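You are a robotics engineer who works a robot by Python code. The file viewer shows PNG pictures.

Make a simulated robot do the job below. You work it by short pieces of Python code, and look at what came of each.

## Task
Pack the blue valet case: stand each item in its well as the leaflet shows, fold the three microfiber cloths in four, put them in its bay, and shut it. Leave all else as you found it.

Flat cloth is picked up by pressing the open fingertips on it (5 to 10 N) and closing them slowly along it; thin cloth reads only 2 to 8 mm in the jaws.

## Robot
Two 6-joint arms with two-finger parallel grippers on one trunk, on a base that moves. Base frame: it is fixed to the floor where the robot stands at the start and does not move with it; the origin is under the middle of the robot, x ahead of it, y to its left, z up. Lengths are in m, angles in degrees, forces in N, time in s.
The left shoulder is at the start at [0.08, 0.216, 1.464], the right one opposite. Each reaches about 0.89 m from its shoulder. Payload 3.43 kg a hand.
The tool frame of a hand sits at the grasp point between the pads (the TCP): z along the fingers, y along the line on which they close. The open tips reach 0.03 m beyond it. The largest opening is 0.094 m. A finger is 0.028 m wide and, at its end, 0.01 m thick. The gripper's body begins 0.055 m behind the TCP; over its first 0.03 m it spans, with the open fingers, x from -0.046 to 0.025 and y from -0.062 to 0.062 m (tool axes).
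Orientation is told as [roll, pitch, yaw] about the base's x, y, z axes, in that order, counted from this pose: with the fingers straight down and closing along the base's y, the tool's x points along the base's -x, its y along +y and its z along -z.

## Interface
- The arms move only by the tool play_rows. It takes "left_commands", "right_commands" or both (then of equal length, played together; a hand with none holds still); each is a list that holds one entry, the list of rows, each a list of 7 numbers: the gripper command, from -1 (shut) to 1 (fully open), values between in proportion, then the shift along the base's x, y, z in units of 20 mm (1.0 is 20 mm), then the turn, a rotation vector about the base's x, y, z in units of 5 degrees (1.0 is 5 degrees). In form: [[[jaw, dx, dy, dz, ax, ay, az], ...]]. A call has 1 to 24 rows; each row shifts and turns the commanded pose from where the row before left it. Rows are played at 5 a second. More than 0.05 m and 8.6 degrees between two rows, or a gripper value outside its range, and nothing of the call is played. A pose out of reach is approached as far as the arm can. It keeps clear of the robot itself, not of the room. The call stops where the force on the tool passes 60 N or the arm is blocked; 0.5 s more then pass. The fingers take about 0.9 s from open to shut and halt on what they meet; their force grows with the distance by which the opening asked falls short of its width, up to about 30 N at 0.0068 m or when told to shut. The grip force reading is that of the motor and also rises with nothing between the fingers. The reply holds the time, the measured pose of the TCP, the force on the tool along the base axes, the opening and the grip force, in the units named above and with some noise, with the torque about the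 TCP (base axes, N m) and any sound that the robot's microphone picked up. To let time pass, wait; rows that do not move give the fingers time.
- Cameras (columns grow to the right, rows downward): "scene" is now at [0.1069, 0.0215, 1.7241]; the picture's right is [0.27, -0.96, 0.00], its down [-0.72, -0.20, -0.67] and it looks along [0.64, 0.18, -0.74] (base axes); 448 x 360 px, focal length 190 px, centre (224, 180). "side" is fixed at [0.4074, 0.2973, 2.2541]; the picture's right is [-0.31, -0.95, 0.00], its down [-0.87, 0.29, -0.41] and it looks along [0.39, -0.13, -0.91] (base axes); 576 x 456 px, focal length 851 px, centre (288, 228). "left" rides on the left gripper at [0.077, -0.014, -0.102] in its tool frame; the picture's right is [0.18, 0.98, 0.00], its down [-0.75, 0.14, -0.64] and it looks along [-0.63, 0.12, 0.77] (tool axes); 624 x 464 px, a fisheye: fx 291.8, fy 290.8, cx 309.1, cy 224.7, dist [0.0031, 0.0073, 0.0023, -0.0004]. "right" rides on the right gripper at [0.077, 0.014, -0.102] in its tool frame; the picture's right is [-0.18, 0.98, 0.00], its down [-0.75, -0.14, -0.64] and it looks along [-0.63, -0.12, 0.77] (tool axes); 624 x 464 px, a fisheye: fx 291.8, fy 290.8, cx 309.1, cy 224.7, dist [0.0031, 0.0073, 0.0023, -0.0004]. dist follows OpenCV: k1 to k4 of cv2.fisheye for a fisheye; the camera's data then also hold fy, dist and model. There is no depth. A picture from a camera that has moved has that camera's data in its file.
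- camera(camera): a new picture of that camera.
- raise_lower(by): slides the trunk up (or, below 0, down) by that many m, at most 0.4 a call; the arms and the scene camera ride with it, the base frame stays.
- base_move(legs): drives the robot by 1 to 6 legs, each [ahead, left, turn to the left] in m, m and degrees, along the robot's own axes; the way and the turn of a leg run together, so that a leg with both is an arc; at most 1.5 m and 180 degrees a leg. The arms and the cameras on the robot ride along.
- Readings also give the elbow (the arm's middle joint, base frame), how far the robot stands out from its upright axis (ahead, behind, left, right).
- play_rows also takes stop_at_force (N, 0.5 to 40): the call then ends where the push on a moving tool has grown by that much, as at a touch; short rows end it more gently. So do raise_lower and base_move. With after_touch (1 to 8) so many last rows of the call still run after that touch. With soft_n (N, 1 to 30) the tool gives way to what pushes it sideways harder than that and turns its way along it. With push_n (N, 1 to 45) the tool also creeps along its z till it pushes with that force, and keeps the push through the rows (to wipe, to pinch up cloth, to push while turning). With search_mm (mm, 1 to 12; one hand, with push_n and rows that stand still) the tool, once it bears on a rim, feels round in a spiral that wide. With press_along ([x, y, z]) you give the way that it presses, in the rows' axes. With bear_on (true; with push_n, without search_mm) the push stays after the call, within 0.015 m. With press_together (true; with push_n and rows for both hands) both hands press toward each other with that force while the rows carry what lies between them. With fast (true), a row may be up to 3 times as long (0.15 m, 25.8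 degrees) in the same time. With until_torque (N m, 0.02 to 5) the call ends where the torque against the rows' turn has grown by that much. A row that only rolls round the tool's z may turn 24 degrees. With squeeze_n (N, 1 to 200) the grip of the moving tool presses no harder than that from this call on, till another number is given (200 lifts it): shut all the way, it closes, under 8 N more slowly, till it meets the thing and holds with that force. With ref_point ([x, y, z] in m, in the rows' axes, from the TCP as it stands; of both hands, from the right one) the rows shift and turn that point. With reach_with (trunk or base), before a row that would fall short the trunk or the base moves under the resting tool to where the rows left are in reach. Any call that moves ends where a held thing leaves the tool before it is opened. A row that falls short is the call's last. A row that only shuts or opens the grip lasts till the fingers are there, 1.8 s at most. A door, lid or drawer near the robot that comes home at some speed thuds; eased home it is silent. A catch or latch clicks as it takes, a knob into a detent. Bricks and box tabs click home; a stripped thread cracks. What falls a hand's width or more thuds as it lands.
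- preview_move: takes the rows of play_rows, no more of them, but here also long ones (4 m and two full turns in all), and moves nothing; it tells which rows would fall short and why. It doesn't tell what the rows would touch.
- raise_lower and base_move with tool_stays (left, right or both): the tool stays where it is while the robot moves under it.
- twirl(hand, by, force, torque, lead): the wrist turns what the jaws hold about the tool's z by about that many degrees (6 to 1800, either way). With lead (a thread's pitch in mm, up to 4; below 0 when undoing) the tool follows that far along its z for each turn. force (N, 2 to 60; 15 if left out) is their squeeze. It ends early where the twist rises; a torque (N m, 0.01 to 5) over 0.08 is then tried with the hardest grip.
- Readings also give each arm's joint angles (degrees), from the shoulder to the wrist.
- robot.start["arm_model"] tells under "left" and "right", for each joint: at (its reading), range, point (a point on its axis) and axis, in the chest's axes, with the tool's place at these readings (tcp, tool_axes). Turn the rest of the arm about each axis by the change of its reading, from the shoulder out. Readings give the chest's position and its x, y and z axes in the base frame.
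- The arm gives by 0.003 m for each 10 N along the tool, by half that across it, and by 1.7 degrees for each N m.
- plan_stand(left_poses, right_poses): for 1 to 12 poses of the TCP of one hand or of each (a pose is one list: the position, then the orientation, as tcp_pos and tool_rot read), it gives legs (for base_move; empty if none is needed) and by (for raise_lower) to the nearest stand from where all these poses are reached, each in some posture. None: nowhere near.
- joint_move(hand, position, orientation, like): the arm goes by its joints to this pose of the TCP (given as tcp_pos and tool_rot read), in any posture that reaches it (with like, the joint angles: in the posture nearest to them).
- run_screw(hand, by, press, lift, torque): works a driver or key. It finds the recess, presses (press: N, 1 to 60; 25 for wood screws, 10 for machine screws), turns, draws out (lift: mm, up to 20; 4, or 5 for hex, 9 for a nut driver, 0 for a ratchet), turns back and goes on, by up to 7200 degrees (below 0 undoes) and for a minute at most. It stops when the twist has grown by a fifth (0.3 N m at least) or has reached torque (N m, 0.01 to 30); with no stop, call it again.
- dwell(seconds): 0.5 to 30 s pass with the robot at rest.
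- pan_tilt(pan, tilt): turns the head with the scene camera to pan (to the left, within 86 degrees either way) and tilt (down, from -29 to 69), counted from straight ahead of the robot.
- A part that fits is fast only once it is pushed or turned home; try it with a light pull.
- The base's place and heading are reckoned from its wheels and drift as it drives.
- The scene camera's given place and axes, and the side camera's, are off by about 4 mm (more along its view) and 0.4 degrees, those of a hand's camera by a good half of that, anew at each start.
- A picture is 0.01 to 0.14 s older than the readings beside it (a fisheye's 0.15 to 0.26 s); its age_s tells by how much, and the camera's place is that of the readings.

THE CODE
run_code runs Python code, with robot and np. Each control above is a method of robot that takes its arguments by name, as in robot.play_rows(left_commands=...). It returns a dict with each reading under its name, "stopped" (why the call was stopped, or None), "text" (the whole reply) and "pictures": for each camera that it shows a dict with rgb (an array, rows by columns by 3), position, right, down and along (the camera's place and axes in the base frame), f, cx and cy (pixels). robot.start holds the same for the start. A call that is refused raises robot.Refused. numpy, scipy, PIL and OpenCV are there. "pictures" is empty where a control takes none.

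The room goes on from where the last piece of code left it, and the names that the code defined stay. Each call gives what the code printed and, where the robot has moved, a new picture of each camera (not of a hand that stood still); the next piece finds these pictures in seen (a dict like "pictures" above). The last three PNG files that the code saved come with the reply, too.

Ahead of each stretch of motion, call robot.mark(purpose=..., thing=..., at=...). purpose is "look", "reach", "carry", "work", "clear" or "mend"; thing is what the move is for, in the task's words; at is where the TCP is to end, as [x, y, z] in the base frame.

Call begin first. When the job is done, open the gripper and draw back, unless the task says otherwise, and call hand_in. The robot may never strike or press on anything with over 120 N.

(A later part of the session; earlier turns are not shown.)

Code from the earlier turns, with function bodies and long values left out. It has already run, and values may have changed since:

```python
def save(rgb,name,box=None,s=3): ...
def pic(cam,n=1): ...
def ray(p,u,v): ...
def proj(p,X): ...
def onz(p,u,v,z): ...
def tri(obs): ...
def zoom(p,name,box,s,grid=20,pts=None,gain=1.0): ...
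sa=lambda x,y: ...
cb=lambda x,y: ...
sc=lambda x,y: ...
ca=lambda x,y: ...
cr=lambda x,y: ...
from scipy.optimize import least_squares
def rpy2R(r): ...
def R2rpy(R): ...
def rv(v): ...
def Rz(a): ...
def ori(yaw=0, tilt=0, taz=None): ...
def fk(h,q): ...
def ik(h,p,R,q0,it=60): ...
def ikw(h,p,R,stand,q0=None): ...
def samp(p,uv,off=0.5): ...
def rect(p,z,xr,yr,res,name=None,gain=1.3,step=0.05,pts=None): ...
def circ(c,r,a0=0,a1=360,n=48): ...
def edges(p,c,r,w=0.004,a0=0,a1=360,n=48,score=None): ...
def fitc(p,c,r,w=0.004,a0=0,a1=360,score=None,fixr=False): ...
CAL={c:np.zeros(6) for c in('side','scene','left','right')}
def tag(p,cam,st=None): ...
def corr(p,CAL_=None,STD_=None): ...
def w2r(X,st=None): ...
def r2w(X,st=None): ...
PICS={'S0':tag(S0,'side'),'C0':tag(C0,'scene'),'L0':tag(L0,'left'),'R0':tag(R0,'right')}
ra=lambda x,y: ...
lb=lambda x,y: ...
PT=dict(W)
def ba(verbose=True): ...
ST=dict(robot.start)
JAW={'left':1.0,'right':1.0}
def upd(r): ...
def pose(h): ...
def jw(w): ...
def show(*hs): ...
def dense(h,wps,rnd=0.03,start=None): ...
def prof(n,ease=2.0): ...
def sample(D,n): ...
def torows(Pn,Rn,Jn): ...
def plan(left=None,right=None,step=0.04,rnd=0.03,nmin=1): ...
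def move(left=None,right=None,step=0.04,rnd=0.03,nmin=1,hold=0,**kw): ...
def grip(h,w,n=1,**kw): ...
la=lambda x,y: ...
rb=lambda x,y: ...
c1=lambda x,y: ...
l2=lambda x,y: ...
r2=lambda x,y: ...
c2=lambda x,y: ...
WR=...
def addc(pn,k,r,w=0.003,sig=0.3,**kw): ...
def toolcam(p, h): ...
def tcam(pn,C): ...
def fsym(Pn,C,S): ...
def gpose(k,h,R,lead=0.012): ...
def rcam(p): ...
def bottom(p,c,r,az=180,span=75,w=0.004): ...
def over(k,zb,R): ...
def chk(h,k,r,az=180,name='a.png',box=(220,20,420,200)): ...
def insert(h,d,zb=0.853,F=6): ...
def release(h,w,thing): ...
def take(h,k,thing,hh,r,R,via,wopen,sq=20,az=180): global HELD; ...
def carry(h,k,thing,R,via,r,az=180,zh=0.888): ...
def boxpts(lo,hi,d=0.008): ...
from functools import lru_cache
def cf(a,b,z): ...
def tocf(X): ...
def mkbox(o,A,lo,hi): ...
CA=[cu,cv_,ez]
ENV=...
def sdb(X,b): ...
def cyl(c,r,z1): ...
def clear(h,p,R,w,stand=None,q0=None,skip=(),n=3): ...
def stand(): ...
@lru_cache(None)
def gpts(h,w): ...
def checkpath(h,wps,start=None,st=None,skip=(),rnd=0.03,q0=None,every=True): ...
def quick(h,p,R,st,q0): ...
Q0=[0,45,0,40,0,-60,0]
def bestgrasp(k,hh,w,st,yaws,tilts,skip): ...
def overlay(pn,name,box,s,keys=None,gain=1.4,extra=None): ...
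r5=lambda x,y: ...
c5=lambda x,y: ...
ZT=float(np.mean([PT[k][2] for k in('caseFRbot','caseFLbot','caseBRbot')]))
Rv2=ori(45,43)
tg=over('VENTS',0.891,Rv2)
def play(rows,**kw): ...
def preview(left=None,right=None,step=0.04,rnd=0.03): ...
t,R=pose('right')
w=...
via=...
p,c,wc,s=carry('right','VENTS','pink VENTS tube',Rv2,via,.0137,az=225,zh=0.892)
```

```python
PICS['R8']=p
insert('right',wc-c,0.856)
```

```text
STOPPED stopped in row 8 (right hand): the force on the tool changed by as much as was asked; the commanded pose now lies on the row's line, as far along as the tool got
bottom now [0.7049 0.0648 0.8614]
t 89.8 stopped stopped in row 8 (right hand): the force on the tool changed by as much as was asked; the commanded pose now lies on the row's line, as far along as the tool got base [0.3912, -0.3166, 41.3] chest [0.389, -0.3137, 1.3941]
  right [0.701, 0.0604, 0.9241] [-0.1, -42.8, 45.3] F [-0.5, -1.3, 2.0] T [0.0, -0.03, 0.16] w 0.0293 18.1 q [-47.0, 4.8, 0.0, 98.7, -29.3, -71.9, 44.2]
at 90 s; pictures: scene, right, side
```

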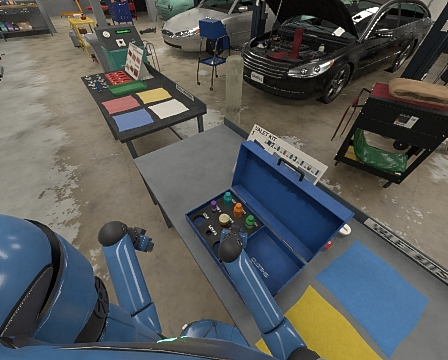

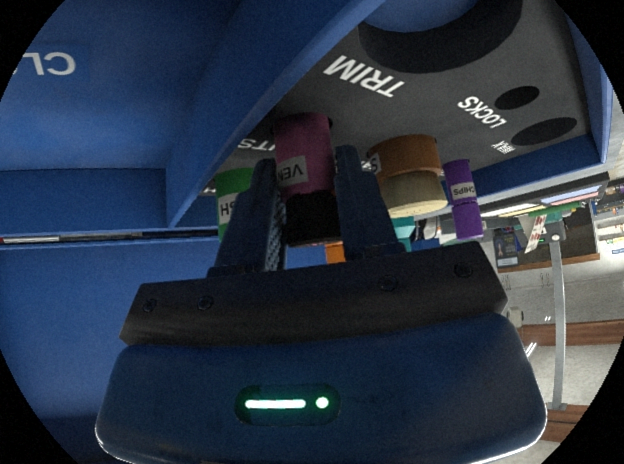

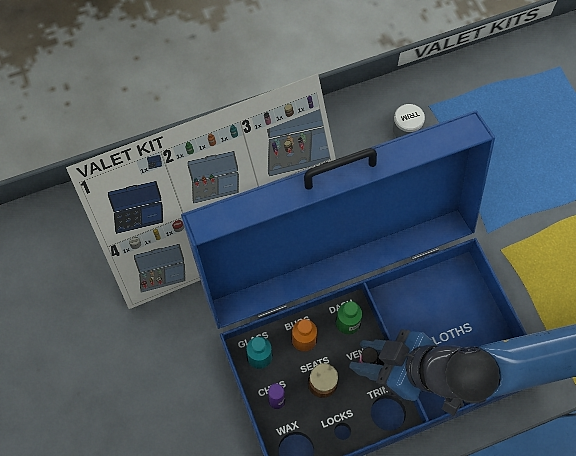

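```python
TL=tcam('L2',CAL)
def onx(q,u,v,x):
    d=ray(q,u,v);return q['position']+d*(x-q['position'][0])/d[0]
print('left cam, opening .071')
for n,(u,v) in dict(tipin=(239,139.2),tipout1=(222,138.5),tipout2=(216,146),stepin=(208,162.5),stepout=(194,164),mid=(175,194),base=(156,231),tipinR=(381.2,163.3),tipoutR=(393,165.5),tipoutR2=(400,175),stepinR=(409,194),stepoutR=(422,200),baseR=(452,268)).items():print(n,onx(TL,u,v,0.0135).round(4))
zoom(PICS['S6'],'a.png',(465,20,576,135),11,gain=1.6,grid=10)
```

```text
left cam, opening .071
tipin [ 0.0135 -0.037   0.0307]
tipout1 [ 0.0135 -0.0454  0.0291]
tipout2 [ 0.0135 -0.046   0.0199]
stepin [ 0.0135 -0.045   0.0034]
stepout [ 0.0135 -0.0505  0.0007]
mid [ 0.0135 -0.0504 -0.0218]
base [ 0.0135 -0.0495 -0.0419]
tipinR [0.0135 0.0372 0.0304]
tipoutR [0.0135 0.0442 0.0308]
tipoutR2 [0.0135 0.0457 0.0213]
stepinR [0.0135 0.0455 0.004 ]
stepoutR [0.0135 0.0515 0.0009]
baseR [ 0.0135  0.0505 -0.041 ]
at 90 s; pictures: a.png
```

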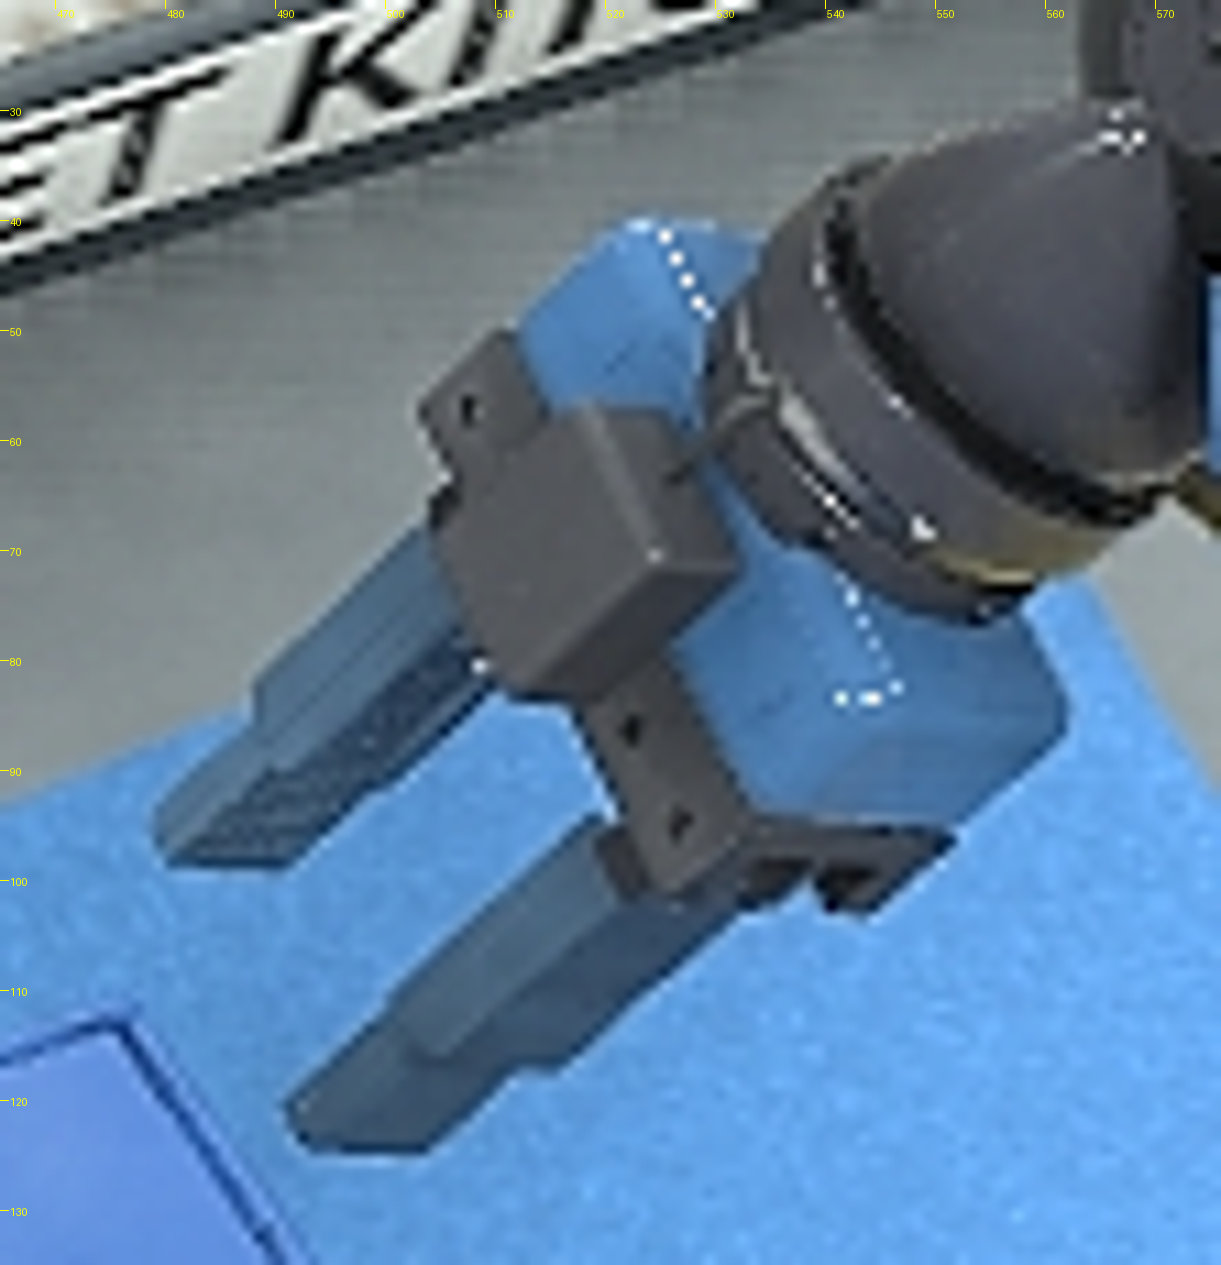

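```python
@lru_cache(None)
def gpts(h,w):
    s=-1 if h=='left' else 1;o={}
    f=np.r_[boxpts([-.014,w/2,.003],[.014,w/2+.010,.0305],.003),boxpts([-.014,w/2,-.05],[.014,w/2+.0155,.003],.004),boxpts([-.016,w/2-.01,-.075],[.016,w/2+.016,-.043])]
    o['fing']=np.r_[f,f*[1,-1,1]]
    o['body']=np.r_[boxpts([-.025,-.05,-.08],[.025,.05,-.055]),boxpts([-.046,-.017,-.095],[-.02,.017,-.055]),boxpts([-.03,-.048,-.12],[.03,.048,-.08])]
    o['cam']=boxpts([.04,s*.014-.02,-.135],[.10,s*.014+.02,-.09])
    a=np.linspace(0,2*np.pi,20);o['wrist']=np.array([[.04*np.cos(x),.04*np.sin(x),z] for x in a for z in np.arange(-.25,-.115,.01)])
    return o
CB=(PT['caseBL']+PT['caseBR'])/2;CB[2]=0
for k in('TRIM','WAX','caseFR','caseFLbot'):print(k,tocf(PT[k]))
RIM=0.9094;ZF=0.8826
ENV.update({'table':mkbox(CB,CA,[-.323,-.87,.82],[.41,.83,ZT]),
'wallL':mkbox(CB,CA,[-.257,.228,ZT],[0,.234,RIM]),'wallR':mkbox(CB,CA,[-.257,-.234,ZT],[0,-.228,RIM]),'wallF':mkbox(CB,CA,[-.257,-.234,ZT],[-.2515,.234,RIM]),'wallB':mkbox(CB,CA,[-.006,-.234,ZT],[0,.234,RIM]),
'div':mkbox(CB,CA,[-.257,-.025,ZT],[0,-.019,RIM]),'foam':mkbox(CB,CA,[-.257,-.021,ZT],[0,.234,ZF]),'iVENTS':cyl(PT['VENTS'],.015,.941)})
def tinpose(c,zb,R,low=0.027,lead=0.024):
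    # TCP so that the lowest pad corner is 'low' above the tin's foot and the point 'lead' along the fingers lies on its axis
    drop=0.0305*-R[2,2]+0.014*abs(R[2,0]);p=np.r_[c[:2],zb+low+drop];d=R[:,2]*lead;d[2]=0;return p-d
for k in('TRIM','WAX'):
    for tilt in(10,18,25):
        for yaw in(3,15,25,35):
            R=ori(yaw,tilt);g=tinpose(PT[k],0.8612,R);D,q,e=clear('right',g,R,0.061,stand(),Q0,skip=('foam',),n=2);print(k,tilt,yaw,D,q.round(0),round(e,3))
for tilt in(18,22,25):
    for yaw in(90,105,120):
        R=ori(yaw,tilt);g=tinpose(PT['wax'],ZT,R);print('wax',tilt,yaw,clear('right',g,R,0.07,stand(),Q0,skip=('wax','trim','table'),n=2))
```

```text
TRIM [-0.2154  0.0246  0.8826]
WAX [-0.2159  0.1842  0.8826]
caseFR [-0.2563 -0.2338  0.9094]
caseFLbot [-0.2577  0.2334  0.8535]
TRIM 10 3 [(0.003, 'fing', 'div'), (0.019, 'fing', 'wallF')] [ -50.   21.    0.   85.  -10. -106.   85.] 0.0
TRIM 10 15 [(0.001, 'fing', 'div'), (0.011, 'fing', 'wallF')] [ -50.   20.    0.   87.  -10. -104.   73.] 0.0
TRIM 10 25 [(0.0, 'fing', 'div'), (0.006, 'fing', 'wallF')] [ -50.   19.    0.   89.   -9. -103.   63.] 0.0
TRIM 10 35 [(0.001, 'fing', 'div'), (0.001, 'fing', 'wallF')] [ -49.   18.    0.   90.   -8. -102.   53.] 0.0
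TRIM 18 3 [(0.003, 'fing', 'div'), (0.017, 'fing', 'wallF')] [ -54.   21.    0.   84.  -19. -105.   87.] 0.0
TRIM 18 15 [(0.0, 'fing', 'div'), (0.009, 'fing', 'wallF')] [ -53.   19.    0.   88.  -18. -102.   75.] 0.0
TRIM 18 25 [(-0.0, 'fing', 'div'), (0.004, 'fing', 'wallF')] [ -53.   17.    0.   91.  -17. -100.   65.] 0.0
TRIM 18 35 [(-0.0, 'fing', 'div'), (-0.0, 'fing', 'wallF')] [-52.  15.   0.  93. -15. -98.  55.] 0.0
TRIM 25 3 [(0.003, 'fing', 'div'), (0.015, 'fing', 'wallF')] [ -57.   21.    0.   83.  -26. -104.   88.] 0.0
TRIM 25 15 [(-0.0, 'fing', 'div'), (0.007, 'fing', 'wallF')] [ -57.   18.    0.   88.  -25. -101.   77.] 0.0
TRIM 25 25 [(-0.001, 'fing', 'div'), (0.002, 'fing', 'wallF')] [-56.  15.   0.  91. -24. -97.  67.] 0.0
TRIM 25 35 [(-0.001, 'fing', 'div'), (-0.001, 'fing', 'wallF')] [-55.  13.   0.  95. -22. -94.  57.] 0.0
WAX 10 3 [(0.003, 'fing', 'wallL'), (0.019, 'fing', 'wallF')] [-51.  66.   0.   3. -11. -68.  92.] 0.012
WAX 10 15 [(0.001, 'fing', 'wallL'), (0.011, 'fing', 'wallF')] [-50.  61.   0.  12. -10. -71.  79.] 0.003
WAX 10 25 [(0.001, 'fing', 'wallL'), (0.005, 'fing', 'wallF')] [-50.  56.   0.  22.  -9. -74.  68.] 0.0
WAX 10 35 [(0.001, 'fing', 'wallF'), (0.002, 'fing', 'wallL')] [-50.  52.   0.  30.  -8. -77.  57.] 0.0
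WAX 18 3 [(0.003, 'fing', 'wallL'), (0.016, 'fing', 'wallF')] [-53.  64.   0.   5. -19. -70.  98.] 0.016
WAX 18 15 [(0.001, 'fing', 'wallL'), (0.008, 'fing', 'wallF')] [-53.  59.   0.  15. -19. -72.  85.] 0.0
WAX 18 25 [(0.001, 'fing', 'wallL'), (0.004, 'fing', 'wallF')] [-53.  50.   0.  33. -17. -77.  72.] 0.0
WAX 18 35 [(-0.0, 'fing', 'wallF'), (0.001, 'fing', 'wallL')] [-52.  46.   0.  41. -16. -78.  60.] 0.0
WAX 25 3 [(0.003, 'fing', 'wallL'), (0.014, 'fing', 'wallF')] [-56.  65.   0.   2. -26. -70. 103.] 0.021
WAX 25 15 [(0.001, 'fing', 'wallL'), (0.006, 'fing', 'wallF')] [-56.  57.   0.  17. -26. -72.  89.] 0.0
WAX 25 25 [(0.0, 'fing', 'wallL'), (0.002, 'fing', 'wallF')] [-55.  47.   0.  37. -24. -77.  75.] 0.0
WAX 25 35 [(-0.001, 'fing', 'wallF'), (0.001, 'fing', 'wallL')] [-55.  42.   0.  46. -22. -77.  63.] 0.0
wax 18 90 ([(0.009, 'body', 'lid'), (0.013, 'fing', 'lid')], array([ 16.3879,  16.1347,   0.    ,  89.8717,  16.5057, -98.0254, -62.1393]), np.float64(1.8829794551842946e-06))
wax 18 105 ([(0.016, 'body', 'lid'), (0.02, 'fing', 'lid')], array([  17.0456,   18.9813,    0.    ,   85.727 ,   18.1435, -101.3101,  -77.1496]), np.float64(3.7213397306001884e-05))
wax 18 120 ([(0.024, 'body', 'lid'), (0.025, 'fore', 'lid')], array([  17.0914,   22.0306,    0.    ,   81.1185,   18.4861, -104.4456,  -91.8646]), np.float64(7.940223619368936e-07))
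wax 22 90 ([(0.011, 'body', 'lid'), (0.013, 'fing', 'lid')], array([ 18.1467,  15.0616,   0.    ,  90.5443,  20.3517, -96.3507, -63.4372]), np.float64(3.835416298205356e-06))
wax 22 105 ([(0.019, 'body', 'lid'), (0.022, 'fing', 'lid')], array([  18.8672,   18.5423,    0.    ,   85.5293,   22.2161, -100.4684,  -78.3108]), np.float64(6.386179374128128e-05))
wax 22 120 ([(0.028, 'body', 'lid'), (0.028, 'fing', 'lid')], array([  18.8383,   22.2641,    0.    ,   79.9126,   22.4987, -104.2955,  -92.8405]), np.float64(1.6589220010987765e-06))
wax 25 90 ([(0.013, 'body', 'lid'), (0.015, 'fing', 'lid')], array([ 19.4636,  14.3044,   0.    ,  90.8388,  23.2751, -95.0764, -64.5255]), np.float64(6.954160410571946e-06))
wax 25 105 ([(0.021, 'body', 'lid'), (0.024, 'fing', 'lid')], array([ 20.2103,  18.2579,   0.    ,  85.1861,  25.2659, -99.8321, -79.2563]), np.float64(9.723790042443509e-05))
wax 25 120 ([(0.029, 'fing', 'lid'), (0.032, 'body', 'lid')], array([  20.1078,   22.4829,    0.    ,   78.8124,   25.4682, -104.1646,  -93.6223]), np.float64(3.1319496168261756e-06))
at 90 s; pictures: none, as the robot has not moved
```

```python
t,R=pose('right');Rtr=ori(45,20);gt=tinpose(w2r(PT['trim']),ZT,Rtr,lead=0.026)
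via=[(t+[-0.03,-0.03,0.065],Rv2),([0.745,-0.13,0.99],ori(35,22),jw(0.078)),([0.81,-0.27,0.985],ori(35,20)),([0.97,-0.29,0.98],ori(42,20)),(gt-Rtr[:,2]*0.06,Rtr)]
checkpath('right',via+[(gt,Rtr)],start=(t,R,jw(.04)),skip=('trim',))
if preview(right=via+[(gt,Rtr)]):
    release('right',0.04,'pink VENTS tube')
    robot.mark(purpose='reach',thing='white TRIM tin',at=list(gt))
    r=move(right=via+[(gt,Rtr)],step=0.042);show('right');print(gt)
    p=tag(pic('right',3),'right');q=rcam(p);c0=w2r(PT['trim'])
    zoom(p,'a.png',(200,40,420,240),6,gain=1.3,pts=np.r_[proj(q,circ(c0,.028)),proj(q,circ(np.r_[c0[:2],ZT],.027))])
```

```text
n 39 max ik err 0.0001 end q [ 18.  26.   0.  74.   7. -82. -22.] max|q6| 106.0 max dq 6.0
   ((0.0, 'fing', 'iVENTS'), 0, array([0.701, 0.06 , 0.924]), array([-47.,   5.,   0.,  99., -29., -72.,  44.]), np.float64(0.0))
   ((0.027, 'fing', 'table'), 39, array([ 1.114, -0.174,  0.914]), array([ 18.,  26.,   0.,  74.,   7., -82., -22.]), np.float64(0.0001))
   ((0.038, 'fore', 'lid'), 37, array([ 1.108, -0.18 ,  0.936]), array([ 19.,  25.,   0.,  79.,   8., -86., -22.]), np.float64(0.0))
   ((0.04, 'fing', 'lid'), 23, array([ 0.874, -0.278,  0.983]), array([  17.,  -11.,    0.,  135.,    5., -104.,  -12.]), np.float64(0.0))
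every row is in reach
t 95.0 stopped None base [0.3911, -0.3166, 41.3] chest [0.3891, -0.3138, 1.3942]
  right [1.1138, -0.1737, 0.9146] [-0.1, -19.9, 44.9] F [-0.4, -0.6, 0.4] T [0.12, -0.23, 0.03] w 0.0783 0.1 q [18.3, 26.4, 0.0, 74.1, 7.3, -81.9, -21.7]
[ 1.1139 -0.1744  0.9137]
at 95 s; pictures: scene, right, side, a.png
```

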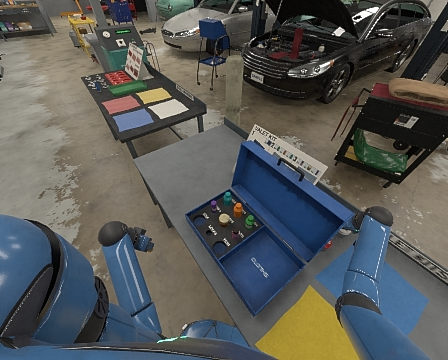

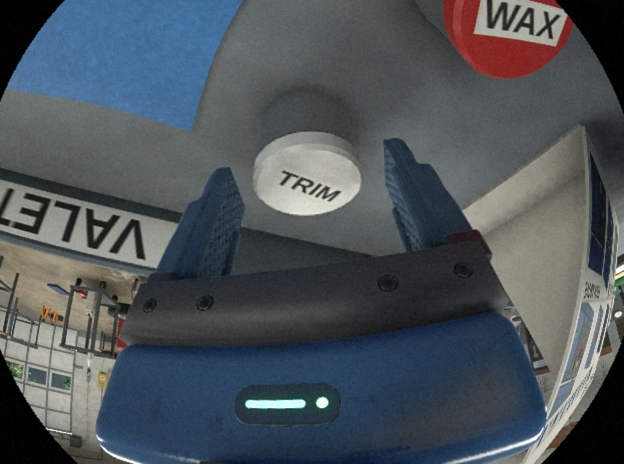

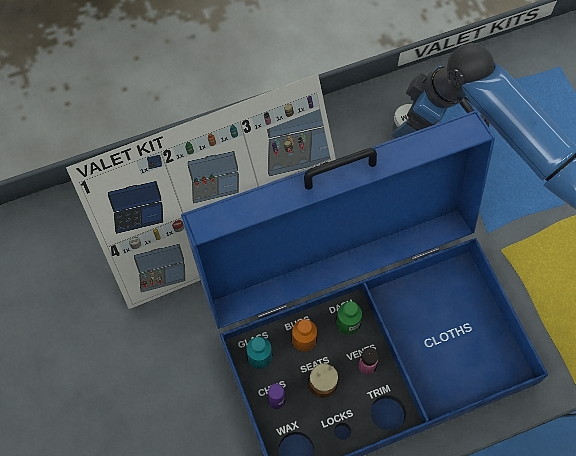

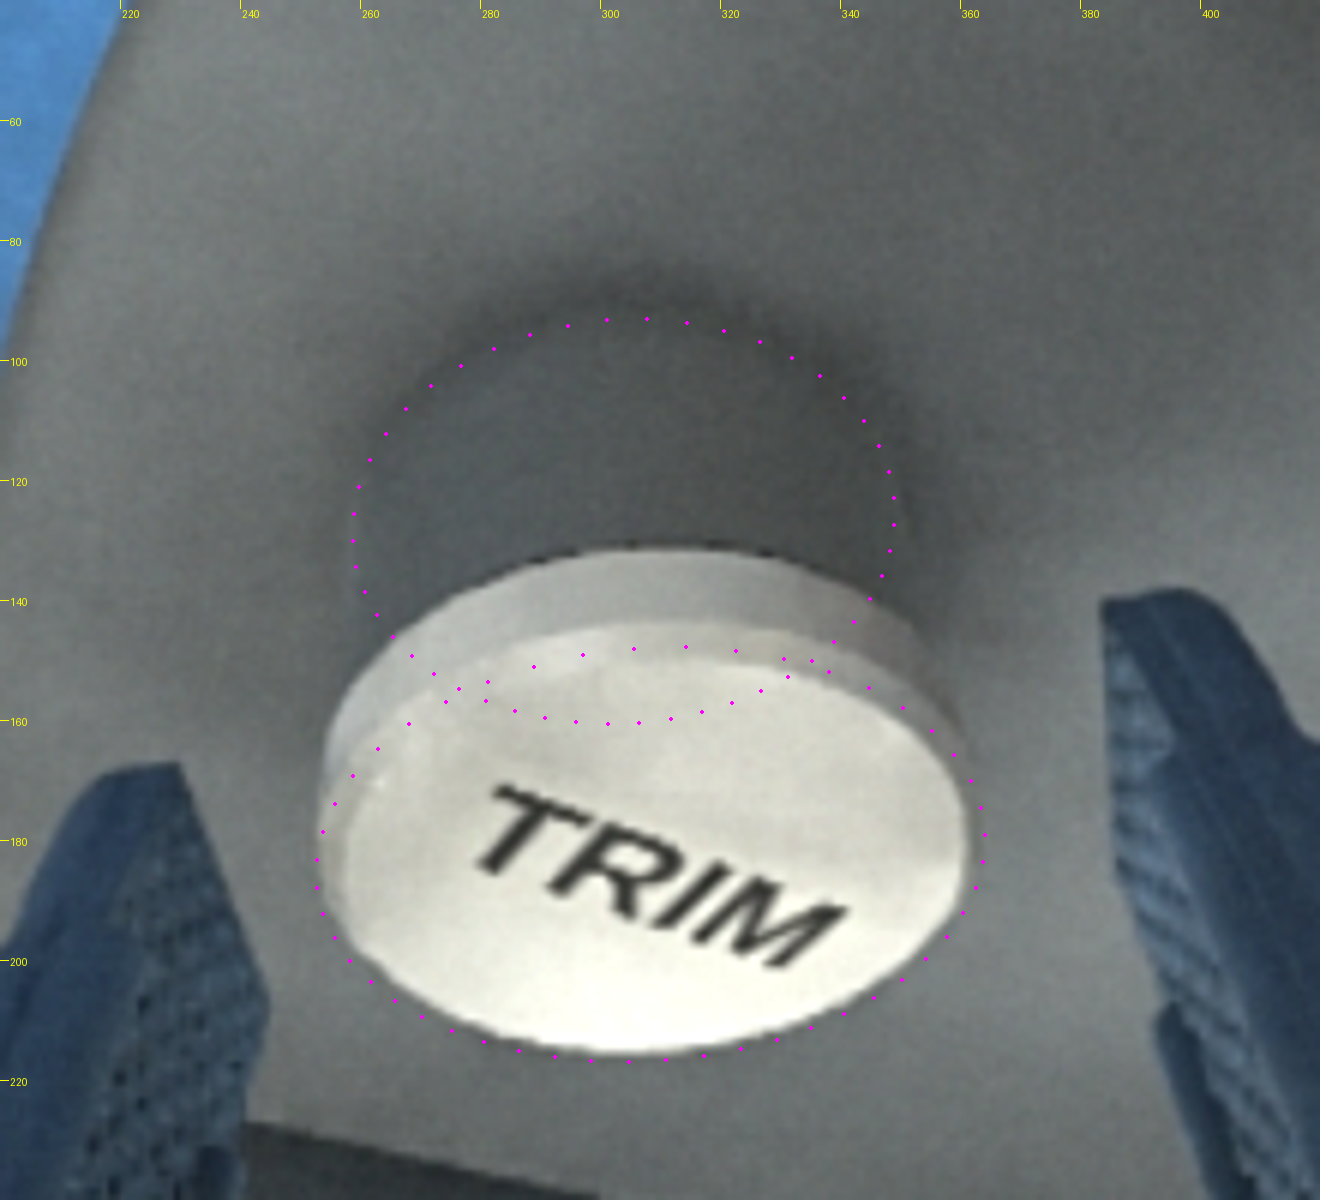

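```python
play({'right':[[jw(0.078),0,0,-0.0028/0.02,0,0,0],[-1,0,0,0,0,0,0]]},squeeze_n=22);show('right')
p=tag(pic('right',3),'right');q=rcam(p);t,R=pose('right')
def tintop(p,c0,az):  # far arc of the lid, against the table or the foam
    c,r,E,e=fitc(rcam(p),c0,0.0268,0.003,az-55,az+55,fixr=True);return c,E,e
c,E,e=tintop(p,w2r(PT['trim']),45);print(c,w2r(PT['trim']),e)
c1_,E1,e1=bottom(p,np.r_[c[:2],ZT],0.027,225,w=0.002);print(c1_,e1)
zoom(p,'a.png',(200,40,420,240),6,gain=1.3,pts=np.r_[proj(q,E),proj(q,E1)])
HELD=R.T@(np.r_[c[:2],ZT]-t);print(HELD)
Rtp=ori(4,20);tg=over('TRIM',0.892,Rtp)
via=[(t+[-0.01,-0.015,0.065],Rtr),([0.99,-0.29,0.985],ori(42,20)),([0.81,-0.275,0.99],ori(35,20)),([0.72,-0.14,0.99],ori(22,20)),([0.63,0.0,0.995],ori(6,20))]
w=via+[(tg+[0,0,.045],Rtp),(tg,Rtp)];checkpath('right',w,start=(t,R,jw(.056)),skip=('trim',));preview(right=w)
```

```text
t 96.4 stopped None base [0.3911, -0.3166, 41.3] chest [0.3893, -0.3137, 1.3941]
  right [1.1136, -0.1737, 0.911] [0.1, -20.3, 44.8] F [1.1, -0.6, -0.7] T [0.09, 0.02, 0.17] w 0.0535 20.3 q [18.4, 26.1, 0.0, 73.8, 7.6, -81.1, -21.9]
[ 1.1206 -0.167   0.897 ] [ 1.1202 -0.1681  0.897 ] 0.00018230552436371977
[ 1.1215 -0.1673  0.8532] 0.0004423196135337603
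[ 0.011  -0.0003  0.0575]
n 41 max ik err 0.0247 end q [ -55.   22.    0.   88.  -21. -109.   85.] max|q6| 115.0 max dq 8.0
   ((0.009, 'fing', 'div'), 41, array([0.611, 0.059, 0.95 ]), array([ -55.,   22.,    0.,   88.,  -21., -109.,   85.]), np.float64(0.0001))
   ((0.024, 'fing', 'table'), 0, array([ 1.114, -0.174,  0.911]), array([ 18.,  26.,   0.,  74.,   8., -81., -22.]), np.float64(0.0))
   ((0.038, 'fore', 'lid'), 2, array([ 1.11 , -0.18 ,  0.938]), array([ 19.,  26.,   0.,  79.,   8., -86., -22.]), np.float64(0.0))
   ((0.047, 'fing', 'wallR'), 23, array([ 0.77 , -0.214,  0.99 ]), array([ -15.,  -18.,    0.,  141.,   -9., -105.,   23.]), np.float64(0.0))
right hand would fall short: row 17, 18, 19 (row 17: joint 5 at its end (1 is at the shoulder); short by 0.02 m and 2.0 degrees; another posture of the arm reaches the last pose; with reach_with the robot looks for a place from which the rows are in reach)
at 96 s; pictures: scene, right, side, a.png
```

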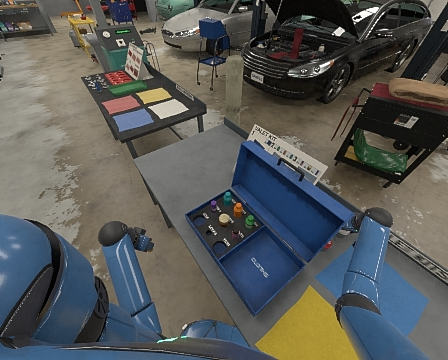

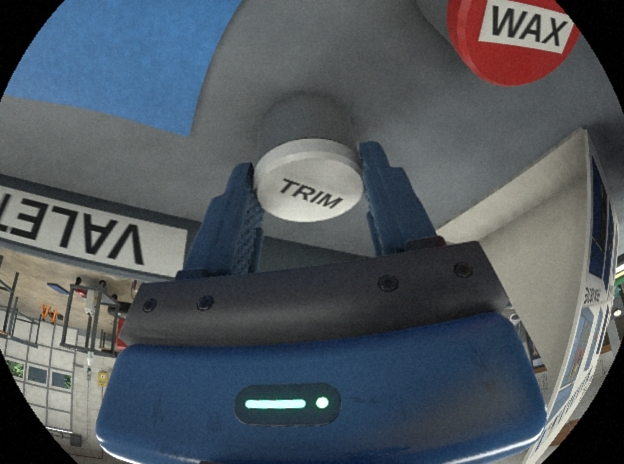

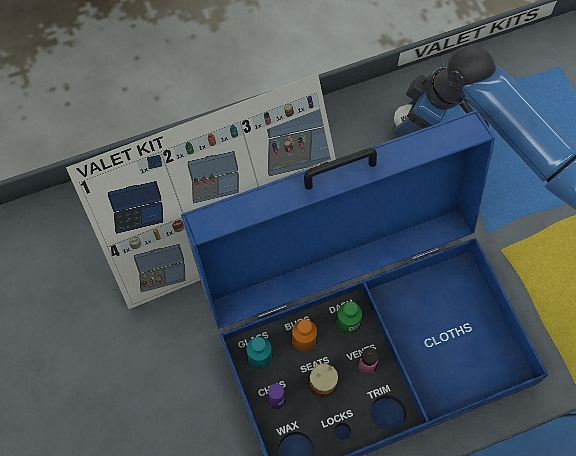

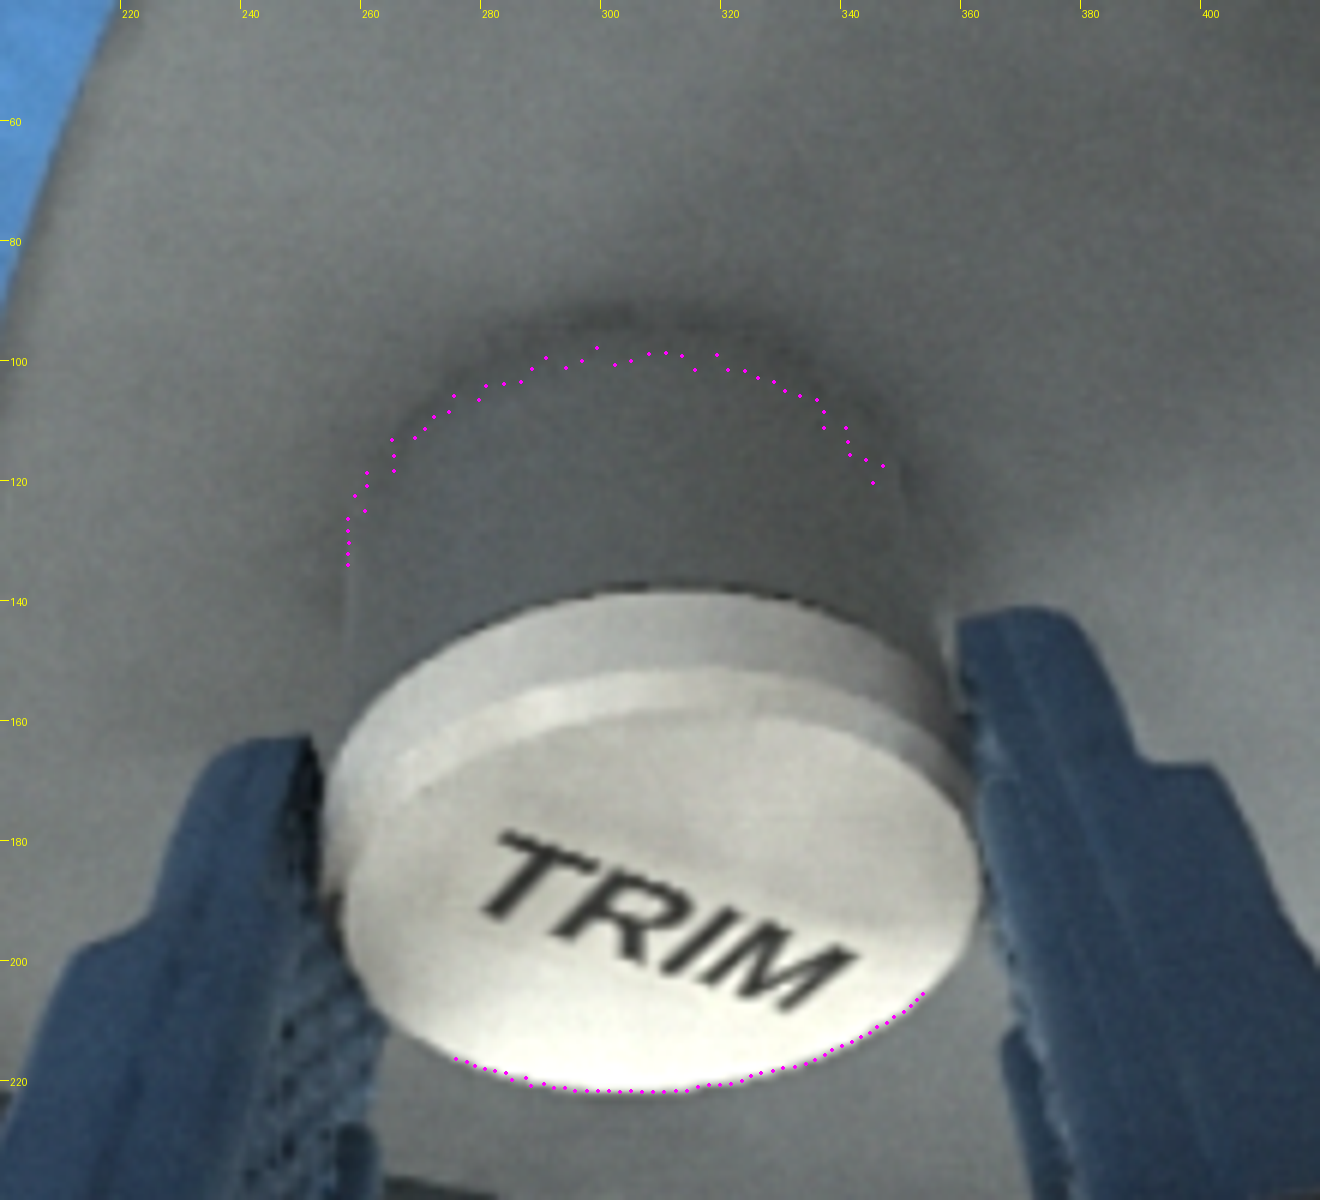

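```python
def carry(h,k,thing,R,via,r,az=180,zh=0.892,up=0.045):
    tgt=over(k,zh,R);robot.mark(purpose='carry',thing=thing,at=list(over(k,0.861,R)))
    rr=move(**{h:via+[(tgt+[0,0,up],R),(tgt,R)]},step=0.04,hold=1)
    p,c,wc=chk(h,k,r,az);return p,c,wc,rr['stopped']
via=[(t+[-0.01,-0.015,0.06],Rtr),([0.99,-0.29,0.98],ori(42,20)),([0.81,-0.275,0.985],ori(35,20)),([0.73,-0.14,0.987],ori(35,22)),([0.63,0.01,0.987],ori(22,22))]
w=via+[(tg+[0,0,.028],ori(6,20)),(tg,Rtp)];checkpath('right',w,start=(t,R,jw(.056)),skip=('trim',))
if preview(right=w):
    del ENV['trim']
    robot.mark(purpose='carry',thing='white TRIM tin',at=list(over('TRIM',0.861,Rtp)))
    r=move(right=w,hold=1);show('right');p,c,wc=chk('right','TRIM',0.027,184,box=(200,40,420,240))
    t,R=pose('right');print('top',tintop(p,t+R@HELD+[0,0,0.0438],4)[0],t+R@HELD)
```

```text
n 42 max ik err 0.0001 end q [ -55.   22.    0.   88.  -21. -109.   85.] max|q6| 113.0 max dq 6.0
   ((0.009, 'fing', 'div'), 42, array([0.611, 0.059, 0.95 ]), array([ -55.,   22.,    0.,   88.,  -21., -109.,   85.]), np.float64(0.0001))
   ((0.024, 'fing', 'table'), 0, array([ 1.114, -0.174,  0.911]), array([ 18.,  26.,   0.,  74.,   8., -81., -22.]), np.float64(0.0))
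   ((0.038, 'fore', 'lid'), 2, array([ 1.109, -0.18 ,  0.937]), array([ 19.,  26.,   0.,  79.,   8., -86., -22.]), np.float64(0.0))
   ((0.043, 'fing', 'wallR'), 23, array([ 0.773, -0.213,  0.986]), array([ -13.,  -19.,    0.,  141.,   -7., -102.,   17.]), np.float64(0.0))
every row is in reach
t 101.7 stopped None base [0.3912, -0.3166, 41.3] chest [0.389, -0.3135, 1.3941]
  right [0.6112, 0.0593, 0.9497] [-0.2, -19.9, 4.3] F [0.6, -2.6, 0.2] T [0.2, 0.07, 0.32] w 0.0535 19.8 q [-54.7, 21.7, 0.0, 87.8, -21.1, -109.1, 84.6]
bottom [0.6177 0.0598 0.8918] slip [-2.7  0.3  0. ] 0.00022 well [0.6195 0.0599 0.8826] vs model [-1.1  0.3  0. ] 0.00047 well-bottom [ 1.8  0.1 -9.3]
top [0.6203 0.0596 0.9356] [0.6204 0.0595 0.8918]
at 102 s; pictures: scene, right, side, a.png
```

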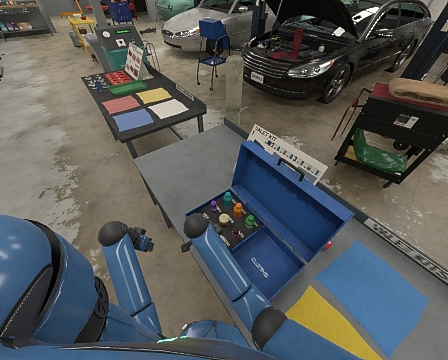

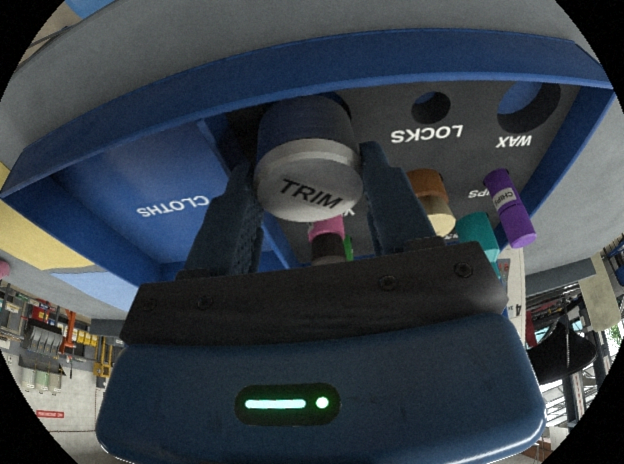

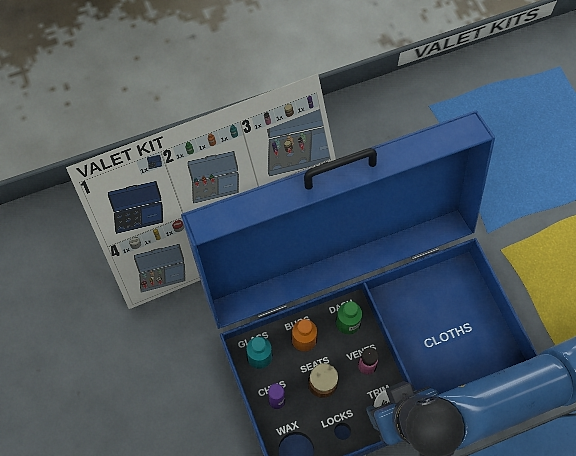

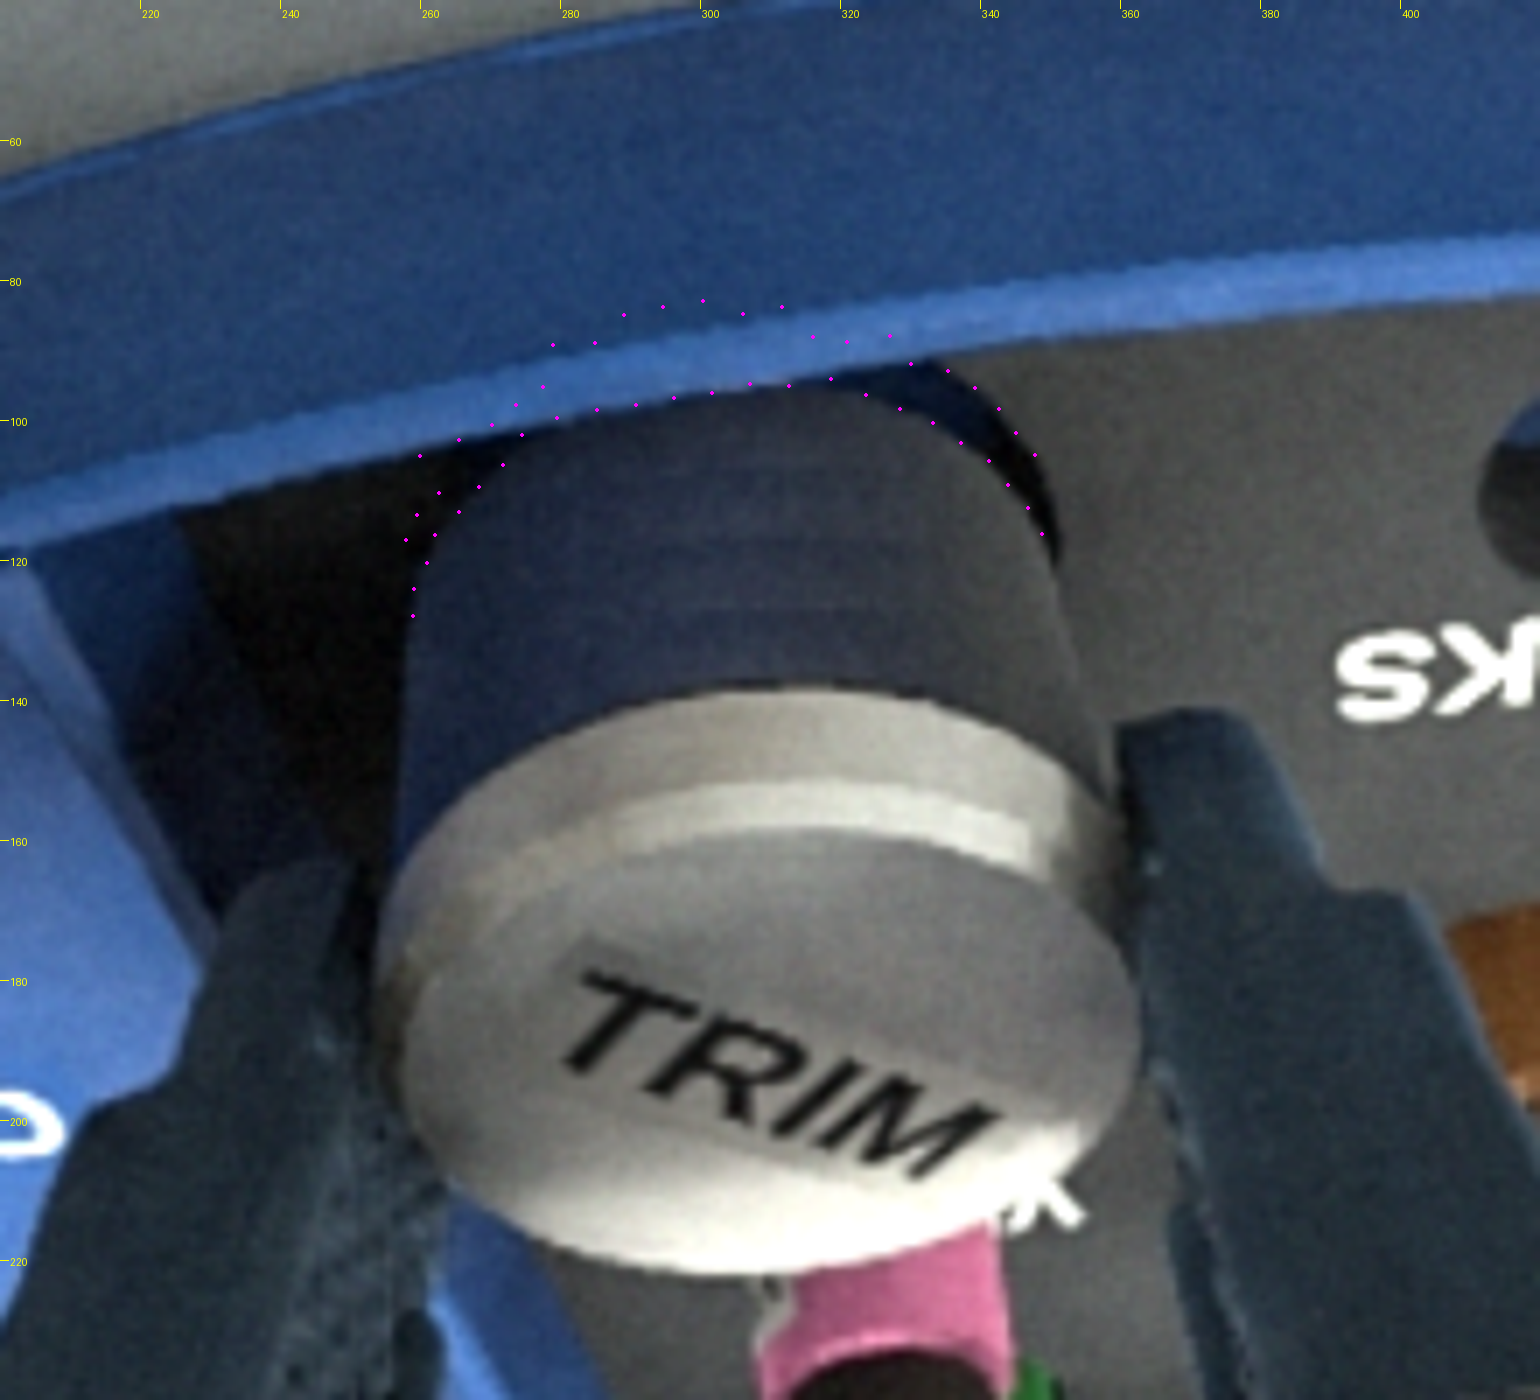

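```python
p=tag(pic('right',8),'right');PICS['R9']=p;q=rcam(p);t,R=pose('right');b=t+R@HELD
for k,a0,a1 in(('LOCKS',0,360),('WAX',-110,110)):
    c,r,E,e=fitc(q,w2r(PT[k]),WR[k],0.003,a0,a1);print(k,(c-w2r(PT[k]))*1000,2*r,e)
pts=[]
for nm,z,r0,arcs in(('topface',.0438,.0255,((120,240),(-55,55))),('band top',.041,.0277,((115,245),)),('band low',.034,.0277,((115,245),)),('foot',0,.0275,((115,160),(205,250)))):
    EE=[]
    for a0,a1 in arcs:
        E,s=edges(q,b+[-0.001,0,z],r0,0.002,a0+4,a1+4,24);EE.append(E)
    E=np.concatenate(EE);pts.append(proj(q,E))
    o=least_squares(lambda v:np.hypot(E[:,0]-v[0],E[:,1]-v[1])-v[2],[b[0],b[1],r0],loss='cauchy',f_scale=.0003,x_scale=.001);print(nm,((o.x[:2]-b[:2])*1000).round(1),o.x[2].round(4),np.median(np.abs(o.fun)))
zoom(p,'a.png',(200,60,420,240),7,gain=2,pts=np.concatenate(pts+[proj(q,circ(w2r(PT['TRIM']),.0295,n=72))]))
```

```text
LOCKS [-2.1246  0.5674  0.    ] 0.026640254398538336 0.00010141754163236951
WAX [-1.6748 -0.1837  0.    ] 0.05616429440810863 0.00015890019868788907
topface [-0.   0.1] 0.0263 0.00014967606613308995
band top [ 2.9 -0.5] 0.0304 0.00038658148596949077
band low [-0.1  0.2] 0.0286 6.123106523943551e-05
foot [-2.5  0.3] 0.0272 8.957087010486205e-05
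at 102 s; pictures: a.png
```

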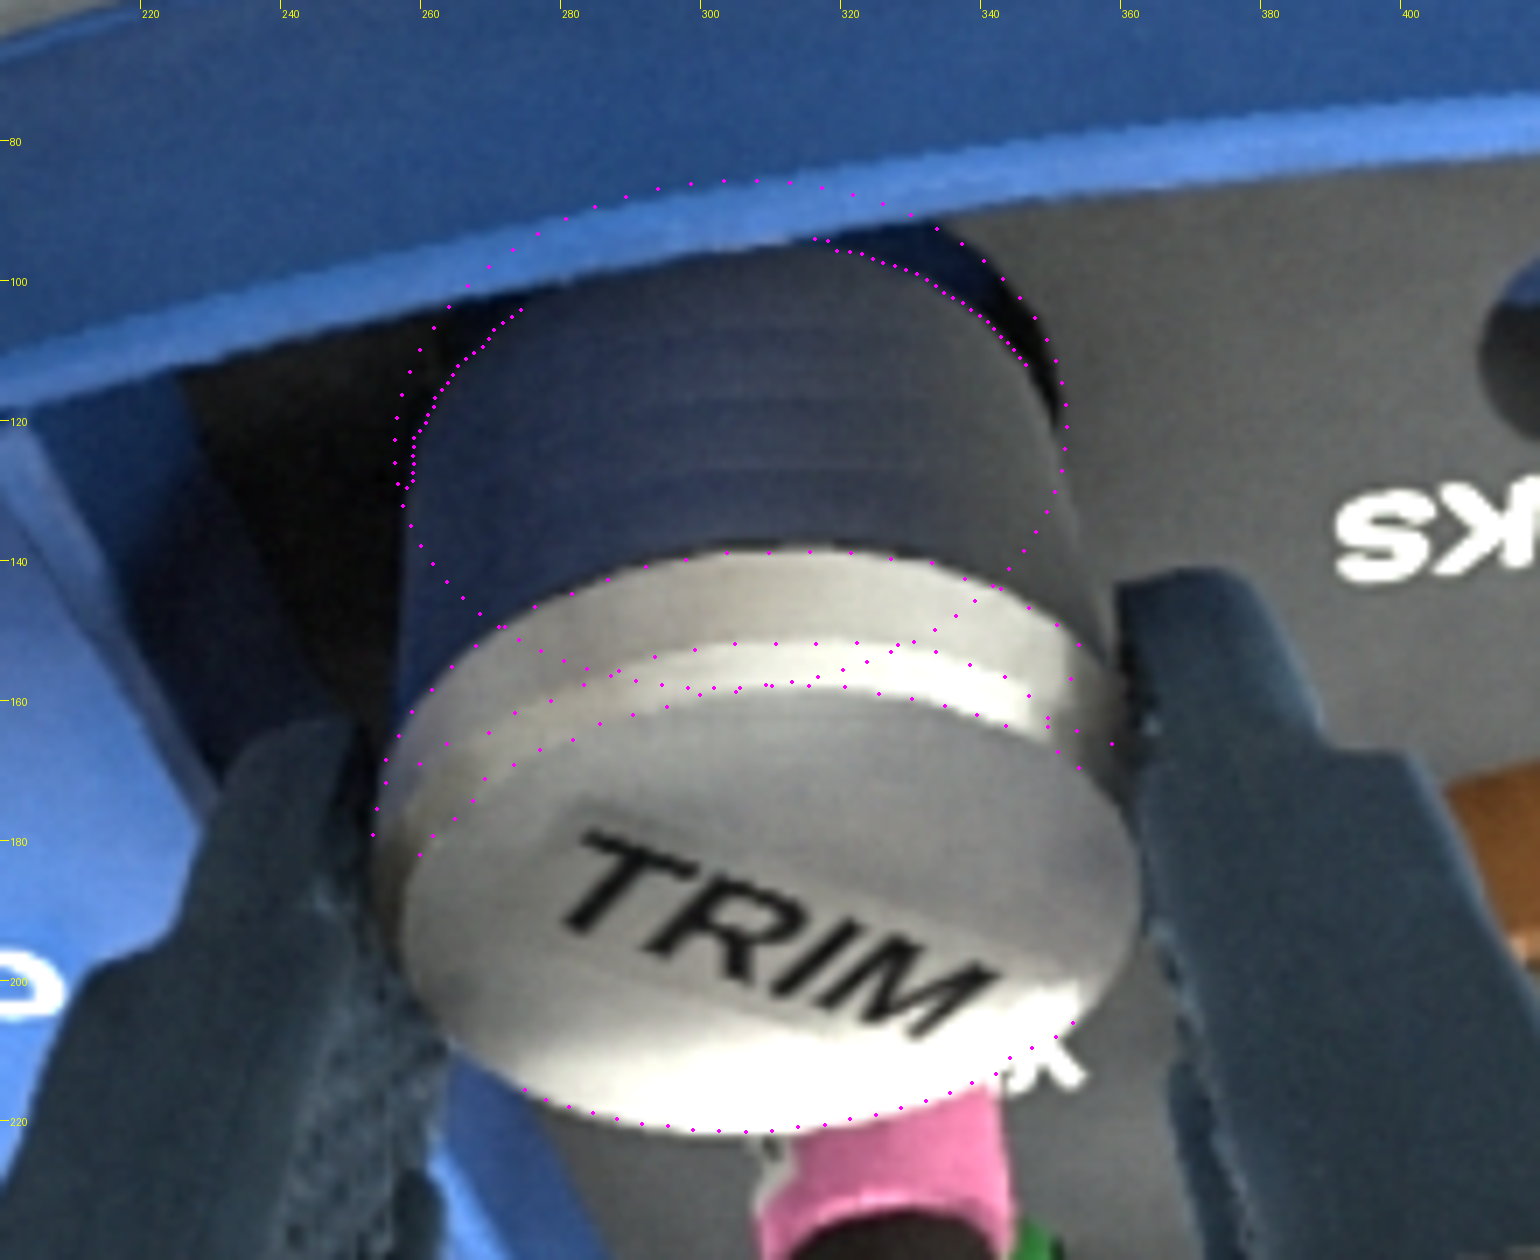

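```python
insert('right',np.array([0.0004,0.0003,0]),0.856)
```

```text
STOPPED stopped in row 8 (right hand): the force on the tool changed by as much as was asked; the commanded pose now lies on the row's line, as far along as the tool got
bottom now [0.6212 0.0603 0.8614]
t 103.9 stopped stopped in row 8 (right hand): the force on the tool changed by as much as was asked; the commanded pose now lies on the row's line, as far along as the tool got base [0.3912, -0.3165, 41.3] chest [0.3894, -0.3129, 1.3941]
  right [0.6119, 0.0602, 0.9193] [-0.3, -19.9, 4.3] F [-0.4, -1.7, -0.7] T [0.2, -0.24, 0.24] w 0.0535 19.5 q [-54.6, 20.9, 0.0, 83.5, -20.6, -104.4, 86.4]
at 104 s; pictures: scene, right, side
```

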